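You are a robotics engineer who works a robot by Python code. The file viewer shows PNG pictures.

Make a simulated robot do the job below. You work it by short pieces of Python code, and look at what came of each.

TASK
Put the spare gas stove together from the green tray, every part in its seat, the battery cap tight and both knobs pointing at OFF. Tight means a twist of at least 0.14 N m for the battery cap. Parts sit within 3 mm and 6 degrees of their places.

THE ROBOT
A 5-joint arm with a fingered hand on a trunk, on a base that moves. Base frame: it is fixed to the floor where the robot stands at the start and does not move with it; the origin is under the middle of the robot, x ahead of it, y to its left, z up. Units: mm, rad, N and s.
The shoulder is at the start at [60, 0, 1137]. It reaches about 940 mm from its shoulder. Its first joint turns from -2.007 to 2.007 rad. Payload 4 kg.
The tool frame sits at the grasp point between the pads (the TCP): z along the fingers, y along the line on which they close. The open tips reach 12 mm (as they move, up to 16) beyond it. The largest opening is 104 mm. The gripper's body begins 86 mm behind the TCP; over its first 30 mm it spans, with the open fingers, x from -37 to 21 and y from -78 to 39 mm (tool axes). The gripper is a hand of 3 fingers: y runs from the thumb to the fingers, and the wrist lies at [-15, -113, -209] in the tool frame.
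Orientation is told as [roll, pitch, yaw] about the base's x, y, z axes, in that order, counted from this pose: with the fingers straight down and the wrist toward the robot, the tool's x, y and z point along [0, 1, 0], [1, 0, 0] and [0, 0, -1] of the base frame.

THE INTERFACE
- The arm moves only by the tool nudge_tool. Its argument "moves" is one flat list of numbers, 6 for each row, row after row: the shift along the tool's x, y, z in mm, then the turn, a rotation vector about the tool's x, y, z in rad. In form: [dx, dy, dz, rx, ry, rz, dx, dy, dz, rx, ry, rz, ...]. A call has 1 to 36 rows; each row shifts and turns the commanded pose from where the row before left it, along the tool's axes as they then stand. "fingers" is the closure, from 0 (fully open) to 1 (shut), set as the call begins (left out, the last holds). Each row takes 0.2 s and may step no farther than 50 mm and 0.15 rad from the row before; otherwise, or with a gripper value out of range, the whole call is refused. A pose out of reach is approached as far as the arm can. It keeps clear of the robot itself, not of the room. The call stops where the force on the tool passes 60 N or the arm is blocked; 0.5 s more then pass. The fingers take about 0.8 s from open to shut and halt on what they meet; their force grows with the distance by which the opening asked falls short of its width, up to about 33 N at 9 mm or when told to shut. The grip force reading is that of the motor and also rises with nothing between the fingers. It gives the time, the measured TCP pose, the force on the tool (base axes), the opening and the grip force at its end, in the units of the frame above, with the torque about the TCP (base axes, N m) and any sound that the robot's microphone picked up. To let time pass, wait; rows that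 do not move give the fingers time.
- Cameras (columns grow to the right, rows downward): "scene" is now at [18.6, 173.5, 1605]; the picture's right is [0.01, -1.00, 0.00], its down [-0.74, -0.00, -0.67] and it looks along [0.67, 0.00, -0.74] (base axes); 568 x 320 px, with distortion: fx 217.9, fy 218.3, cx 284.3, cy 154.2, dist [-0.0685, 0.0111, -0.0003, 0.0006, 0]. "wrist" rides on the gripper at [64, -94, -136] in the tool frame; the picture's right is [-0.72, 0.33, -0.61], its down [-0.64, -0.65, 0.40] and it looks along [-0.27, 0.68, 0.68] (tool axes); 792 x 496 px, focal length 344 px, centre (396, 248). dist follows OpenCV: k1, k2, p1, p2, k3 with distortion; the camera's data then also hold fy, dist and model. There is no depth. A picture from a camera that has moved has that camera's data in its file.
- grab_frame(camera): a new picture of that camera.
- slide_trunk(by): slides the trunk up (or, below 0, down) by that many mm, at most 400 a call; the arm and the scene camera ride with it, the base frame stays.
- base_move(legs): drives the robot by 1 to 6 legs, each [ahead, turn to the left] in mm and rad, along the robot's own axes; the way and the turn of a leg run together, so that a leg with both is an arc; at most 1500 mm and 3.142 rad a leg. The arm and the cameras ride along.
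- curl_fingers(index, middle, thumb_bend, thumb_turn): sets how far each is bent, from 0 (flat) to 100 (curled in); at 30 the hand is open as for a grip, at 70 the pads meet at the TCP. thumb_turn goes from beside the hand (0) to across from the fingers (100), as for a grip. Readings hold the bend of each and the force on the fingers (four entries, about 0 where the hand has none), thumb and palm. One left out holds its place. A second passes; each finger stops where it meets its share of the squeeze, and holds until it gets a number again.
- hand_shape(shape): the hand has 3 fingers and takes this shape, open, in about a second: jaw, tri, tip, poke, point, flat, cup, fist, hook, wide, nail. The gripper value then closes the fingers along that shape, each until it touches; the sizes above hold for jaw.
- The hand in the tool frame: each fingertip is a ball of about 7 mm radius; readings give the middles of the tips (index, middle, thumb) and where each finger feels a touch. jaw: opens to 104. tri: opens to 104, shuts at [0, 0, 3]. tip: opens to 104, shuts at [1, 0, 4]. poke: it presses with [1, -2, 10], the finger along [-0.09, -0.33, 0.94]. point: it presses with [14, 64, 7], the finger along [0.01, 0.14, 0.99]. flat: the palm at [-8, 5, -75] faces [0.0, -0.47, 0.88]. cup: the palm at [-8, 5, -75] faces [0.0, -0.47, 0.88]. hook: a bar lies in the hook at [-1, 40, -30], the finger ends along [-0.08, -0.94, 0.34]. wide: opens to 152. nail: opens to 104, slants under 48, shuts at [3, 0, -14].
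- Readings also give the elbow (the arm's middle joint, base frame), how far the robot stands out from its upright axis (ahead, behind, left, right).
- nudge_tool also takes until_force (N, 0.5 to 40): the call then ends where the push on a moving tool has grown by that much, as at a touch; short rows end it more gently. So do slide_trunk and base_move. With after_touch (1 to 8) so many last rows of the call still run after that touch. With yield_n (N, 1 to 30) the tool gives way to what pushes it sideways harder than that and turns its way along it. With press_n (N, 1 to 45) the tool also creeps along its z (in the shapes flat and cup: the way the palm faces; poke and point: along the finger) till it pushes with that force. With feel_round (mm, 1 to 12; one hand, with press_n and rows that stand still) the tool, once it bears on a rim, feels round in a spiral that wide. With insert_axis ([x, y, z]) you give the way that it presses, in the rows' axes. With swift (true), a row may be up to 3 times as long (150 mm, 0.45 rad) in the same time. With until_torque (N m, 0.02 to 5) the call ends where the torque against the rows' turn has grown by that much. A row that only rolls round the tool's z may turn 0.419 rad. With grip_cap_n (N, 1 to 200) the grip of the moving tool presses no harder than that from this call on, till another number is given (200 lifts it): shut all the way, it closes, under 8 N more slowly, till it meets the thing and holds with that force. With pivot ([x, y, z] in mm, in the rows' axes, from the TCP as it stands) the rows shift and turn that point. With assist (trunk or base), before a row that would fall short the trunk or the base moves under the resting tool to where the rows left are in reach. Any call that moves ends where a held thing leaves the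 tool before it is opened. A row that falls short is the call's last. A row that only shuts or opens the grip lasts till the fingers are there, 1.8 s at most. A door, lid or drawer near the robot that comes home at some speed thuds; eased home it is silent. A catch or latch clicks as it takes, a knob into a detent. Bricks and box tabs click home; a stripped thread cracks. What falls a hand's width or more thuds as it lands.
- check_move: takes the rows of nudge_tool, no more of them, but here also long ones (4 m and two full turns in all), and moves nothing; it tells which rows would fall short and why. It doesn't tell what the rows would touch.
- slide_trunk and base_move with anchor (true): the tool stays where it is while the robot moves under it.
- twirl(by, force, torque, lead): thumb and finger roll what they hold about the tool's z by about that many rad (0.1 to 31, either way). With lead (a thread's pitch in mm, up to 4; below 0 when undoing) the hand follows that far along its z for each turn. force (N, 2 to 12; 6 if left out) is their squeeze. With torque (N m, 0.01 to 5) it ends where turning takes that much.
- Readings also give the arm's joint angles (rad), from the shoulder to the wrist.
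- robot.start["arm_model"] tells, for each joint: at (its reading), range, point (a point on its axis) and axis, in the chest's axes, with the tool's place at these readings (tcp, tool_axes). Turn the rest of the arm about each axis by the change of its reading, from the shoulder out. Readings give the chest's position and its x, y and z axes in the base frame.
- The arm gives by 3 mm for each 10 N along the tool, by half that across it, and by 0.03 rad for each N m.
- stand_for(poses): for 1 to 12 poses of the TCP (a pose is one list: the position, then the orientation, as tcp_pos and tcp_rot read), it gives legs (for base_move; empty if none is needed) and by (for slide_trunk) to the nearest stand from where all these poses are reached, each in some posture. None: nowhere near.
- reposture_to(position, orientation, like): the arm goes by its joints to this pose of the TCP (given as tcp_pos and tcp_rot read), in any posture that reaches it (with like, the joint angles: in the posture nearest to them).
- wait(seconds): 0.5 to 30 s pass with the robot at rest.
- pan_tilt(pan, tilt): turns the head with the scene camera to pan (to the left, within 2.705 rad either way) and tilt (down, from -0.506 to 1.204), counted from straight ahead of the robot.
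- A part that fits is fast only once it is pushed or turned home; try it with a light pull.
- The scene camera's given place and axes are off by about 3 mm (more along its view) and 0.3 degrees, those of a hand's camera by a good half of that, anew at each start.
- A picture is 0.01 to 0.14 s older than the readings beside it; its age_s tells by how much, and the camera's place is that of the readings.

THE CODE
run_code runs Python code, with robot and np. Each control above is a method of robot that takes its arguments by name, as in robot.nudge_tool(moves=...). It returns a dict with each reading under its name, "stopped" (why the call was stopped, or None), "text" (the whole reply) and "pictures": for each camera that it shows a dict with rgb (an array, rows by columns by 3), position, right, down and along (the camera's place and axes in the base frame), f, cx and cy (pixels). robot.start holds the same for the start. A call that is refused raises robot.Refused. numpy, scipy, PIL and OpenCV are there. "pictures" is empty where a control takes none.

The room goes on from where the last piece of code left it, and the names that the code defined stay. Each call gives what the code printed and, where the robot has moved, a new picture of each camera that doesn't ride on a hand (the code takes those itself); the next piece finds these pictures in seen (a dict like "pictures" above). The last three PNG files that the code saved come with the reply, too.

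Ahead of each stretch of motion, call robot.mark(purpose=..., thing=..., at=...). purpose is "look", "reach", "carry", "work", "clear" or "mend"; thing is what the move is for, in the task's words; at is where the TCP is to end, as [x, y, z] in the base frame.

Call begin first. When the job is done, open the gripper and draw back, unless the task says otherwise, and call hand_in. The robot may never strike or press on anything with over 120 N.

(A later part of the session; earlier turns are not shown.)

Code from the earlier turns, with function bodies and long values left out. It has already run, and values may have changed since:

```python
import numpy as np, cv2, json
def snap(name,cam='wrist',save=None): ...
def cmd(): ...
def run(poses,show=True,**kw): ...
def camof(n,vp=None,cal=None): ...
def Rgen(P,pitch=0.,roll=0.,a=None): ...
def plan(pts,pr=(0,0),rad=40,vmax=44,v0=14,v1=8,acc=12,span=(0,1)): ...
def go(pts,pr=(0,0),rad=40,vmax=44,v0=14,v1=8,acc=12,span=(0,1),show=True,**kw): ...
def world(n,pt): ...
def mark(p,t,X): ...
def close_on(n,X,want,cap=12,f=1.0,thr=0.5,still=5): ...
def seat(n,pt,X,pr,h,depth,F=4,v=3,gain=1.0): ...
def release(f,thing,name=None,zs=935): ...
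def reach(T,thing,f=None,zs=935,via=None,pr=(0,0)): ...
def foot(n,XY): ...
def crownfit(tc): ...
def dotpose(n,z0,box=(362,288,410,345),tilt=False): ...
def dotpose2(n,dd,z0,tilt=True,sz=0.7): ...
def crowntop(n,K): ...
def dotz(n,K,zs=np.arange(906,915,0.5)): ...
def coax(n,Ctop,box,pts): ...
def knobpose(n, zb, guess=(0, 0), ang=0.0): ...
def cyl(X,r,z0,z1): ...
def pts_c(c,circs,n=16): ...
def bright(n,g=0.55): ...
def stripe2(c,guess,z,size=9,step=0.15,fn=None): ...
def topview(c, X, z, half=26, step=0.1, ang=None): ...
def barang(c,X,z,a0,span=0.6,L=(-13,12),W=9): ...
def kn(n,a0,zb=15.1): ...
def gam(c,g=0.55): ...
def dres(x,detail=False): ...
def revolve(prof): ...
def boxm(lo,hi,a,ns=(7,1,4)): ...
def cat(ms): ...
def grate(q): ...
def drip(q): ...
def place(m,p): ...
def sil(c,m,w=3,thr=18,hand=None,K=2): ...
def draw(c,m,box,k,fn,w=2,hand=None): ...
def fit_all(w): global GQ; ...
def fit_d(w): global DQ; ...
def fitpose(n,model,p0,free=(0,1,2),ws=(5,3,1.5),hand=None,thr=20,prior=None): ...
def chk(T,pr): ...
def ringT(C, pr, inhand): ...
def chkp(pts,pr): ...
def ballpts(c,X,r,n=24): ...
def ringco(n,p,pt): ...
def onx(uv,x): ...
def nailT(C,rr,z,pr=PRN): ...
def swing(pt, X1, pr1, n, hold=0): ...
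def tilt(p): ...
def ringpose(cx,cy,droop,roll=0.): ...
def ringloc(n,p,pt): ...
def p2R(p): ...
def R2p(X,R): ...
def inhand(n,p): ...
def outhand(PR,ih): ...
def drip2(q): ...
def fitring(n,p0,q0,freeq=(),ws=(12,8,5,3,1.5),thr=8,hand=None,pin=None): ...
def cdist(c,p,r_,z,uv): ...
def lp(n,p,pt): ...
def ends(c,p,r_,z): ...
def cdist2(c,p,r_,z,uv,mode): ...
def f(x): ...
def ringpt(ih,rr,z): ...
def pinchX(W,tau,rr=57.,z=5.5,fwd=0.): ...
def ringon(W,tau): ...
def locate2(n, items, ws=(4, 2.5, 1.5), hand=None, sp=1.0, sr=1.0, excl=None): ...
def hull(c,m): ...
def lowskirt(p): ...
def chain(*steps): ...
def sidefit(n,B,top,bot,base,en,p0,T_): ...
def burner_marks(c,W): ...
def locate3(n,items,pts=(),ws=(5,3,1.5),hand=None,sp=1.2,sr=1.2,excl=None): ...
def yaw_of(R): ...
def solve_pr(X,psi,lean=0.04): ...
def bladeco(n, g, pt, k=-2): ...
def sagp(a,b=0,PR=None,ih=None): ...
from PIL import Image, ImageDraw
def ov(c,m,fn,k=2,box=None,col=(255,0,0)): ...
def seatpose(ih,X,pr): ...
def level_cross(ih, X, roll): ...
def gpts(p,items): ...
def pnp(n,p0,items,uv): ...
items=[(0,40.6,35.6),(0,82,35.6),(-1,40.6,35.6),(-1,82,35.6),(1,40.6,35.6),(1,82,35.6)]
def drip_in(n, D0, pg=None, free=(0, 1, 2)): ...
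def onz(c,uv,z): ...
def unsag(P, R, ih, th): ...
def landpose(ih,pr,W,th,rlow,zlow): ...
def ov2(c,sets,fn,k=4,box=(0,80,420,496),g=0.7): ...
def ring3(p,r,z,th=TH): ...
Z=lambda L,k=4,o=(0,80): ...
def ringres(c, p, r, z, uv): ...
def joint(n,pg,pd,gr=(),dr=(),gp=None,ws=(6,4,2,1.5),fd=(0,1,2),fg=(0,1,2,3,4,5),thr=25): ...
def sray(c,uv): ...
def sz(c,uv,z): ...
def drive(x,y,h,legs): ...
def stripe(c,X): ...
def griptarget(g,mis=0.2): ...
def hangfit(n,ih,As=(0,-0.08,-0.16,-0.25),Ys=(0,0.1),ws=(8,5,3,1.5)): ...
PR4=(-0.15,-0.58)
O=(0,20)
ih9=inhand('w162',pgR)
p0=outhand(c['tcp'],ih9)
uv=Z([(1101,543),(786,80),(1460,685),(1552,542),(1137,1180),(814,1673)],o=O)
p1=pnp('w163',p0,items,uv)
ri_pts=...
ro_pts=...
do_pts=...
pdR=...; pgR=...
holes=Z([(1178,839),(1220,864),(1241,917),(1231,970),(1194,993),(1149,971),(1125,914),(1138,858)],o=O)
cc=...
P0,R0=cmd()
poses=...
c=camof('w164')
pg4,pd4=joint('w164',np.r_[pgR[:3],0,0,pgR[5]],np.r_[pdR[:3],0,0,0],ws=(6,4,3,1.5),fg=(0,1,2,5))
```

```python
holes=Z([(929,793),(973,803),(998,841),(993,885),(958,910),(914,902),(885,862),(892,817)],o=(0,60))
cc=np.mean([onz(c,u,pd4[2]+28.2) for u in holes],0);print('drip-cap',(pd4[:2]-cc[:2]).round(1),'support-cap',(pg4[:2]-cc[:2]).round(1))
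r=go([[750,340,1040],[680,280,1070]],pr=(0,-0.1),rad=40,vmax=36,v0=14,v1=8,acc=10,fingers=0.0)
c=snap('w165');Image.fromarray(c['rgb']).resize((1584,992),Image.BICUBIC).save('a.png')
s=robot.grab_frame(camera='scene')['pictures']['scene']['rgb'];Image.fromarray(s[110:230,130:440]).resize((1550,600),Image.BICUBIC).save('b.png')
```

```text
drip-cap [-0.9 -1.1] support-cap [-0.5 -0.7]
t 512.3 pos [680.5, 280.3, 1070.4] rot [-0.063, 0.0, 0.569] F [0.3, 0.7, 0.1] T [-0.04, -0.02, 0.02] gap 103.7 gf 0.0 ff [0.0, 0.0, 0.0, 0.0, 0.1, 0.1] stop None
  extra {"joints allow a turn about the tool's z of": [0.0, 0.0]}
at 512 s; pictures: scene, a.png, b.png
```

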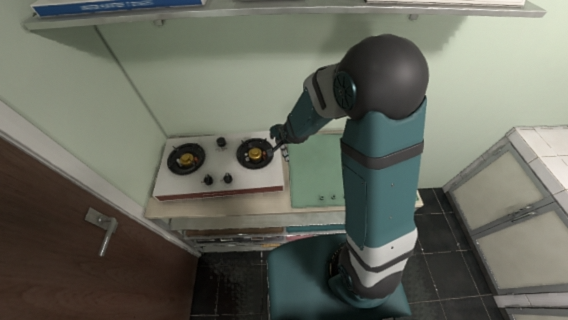

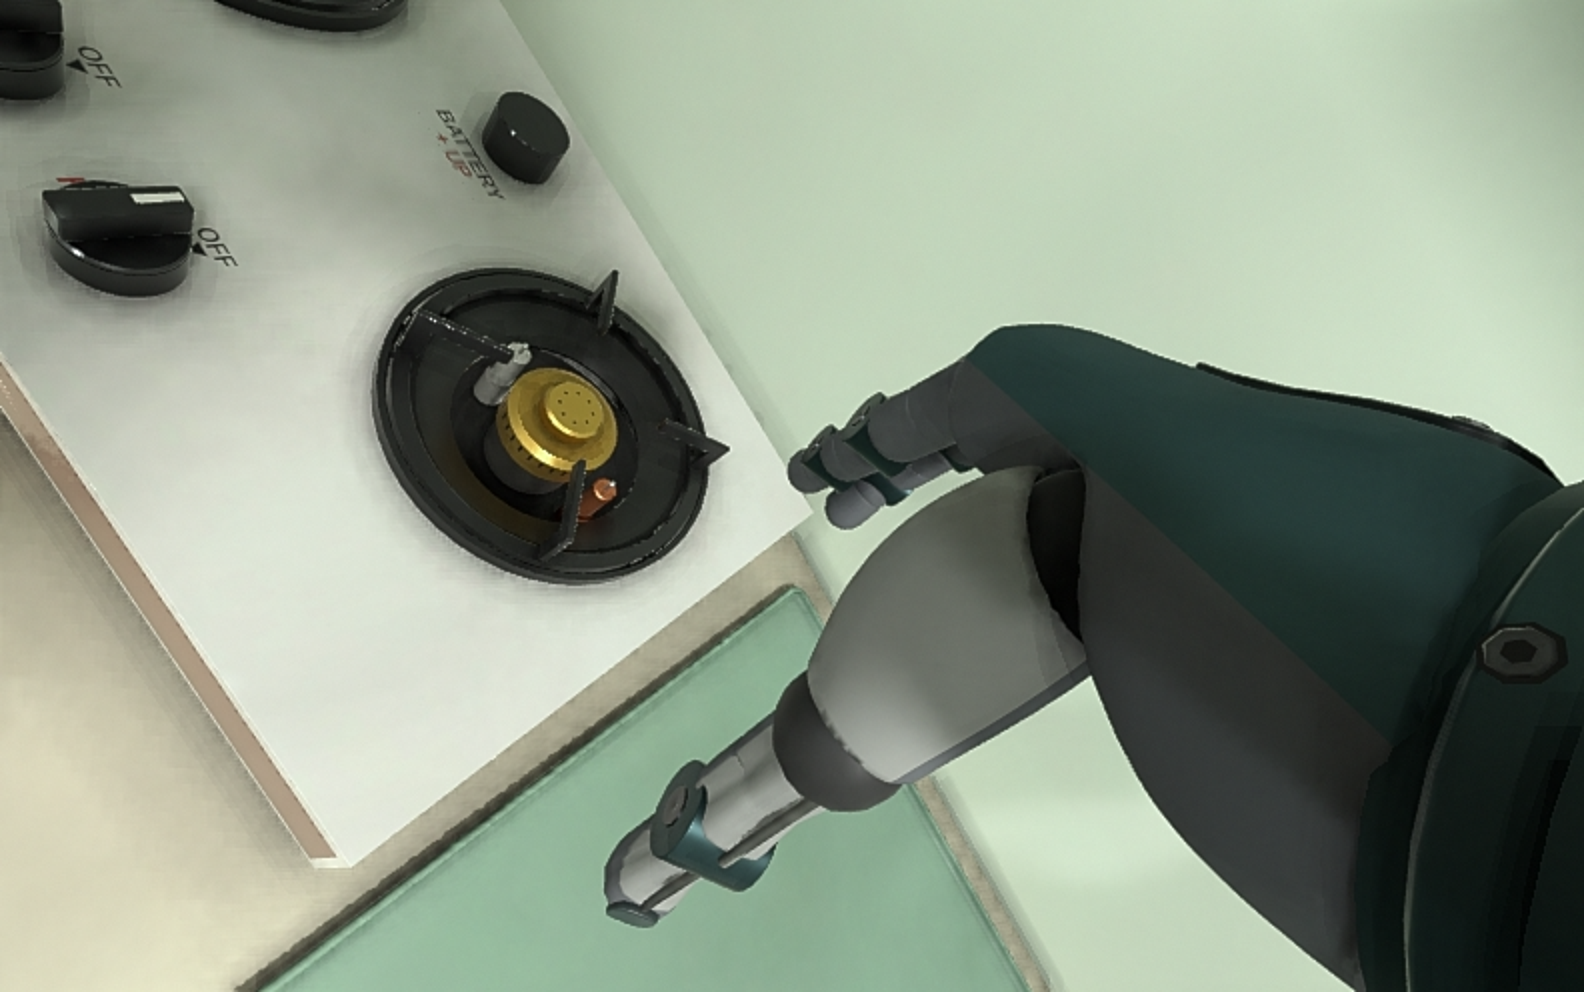

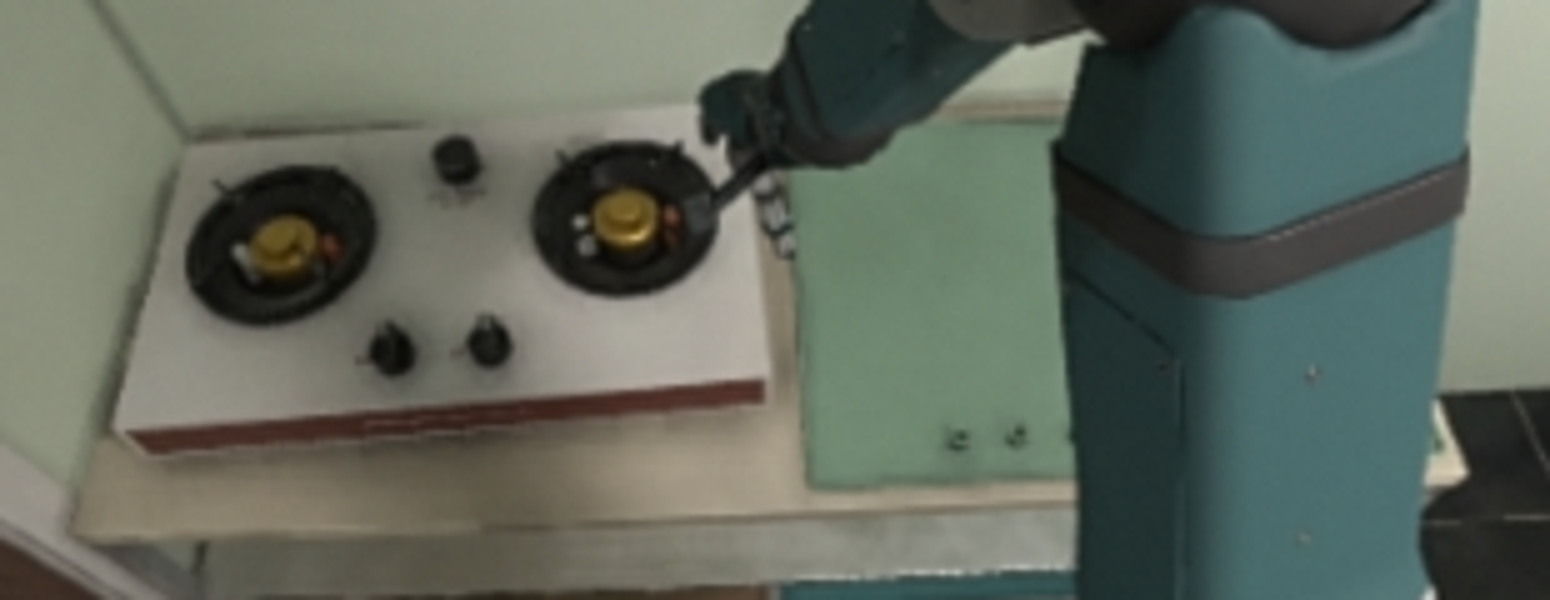

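Request:
hand_in()

```text
Handed in.
```

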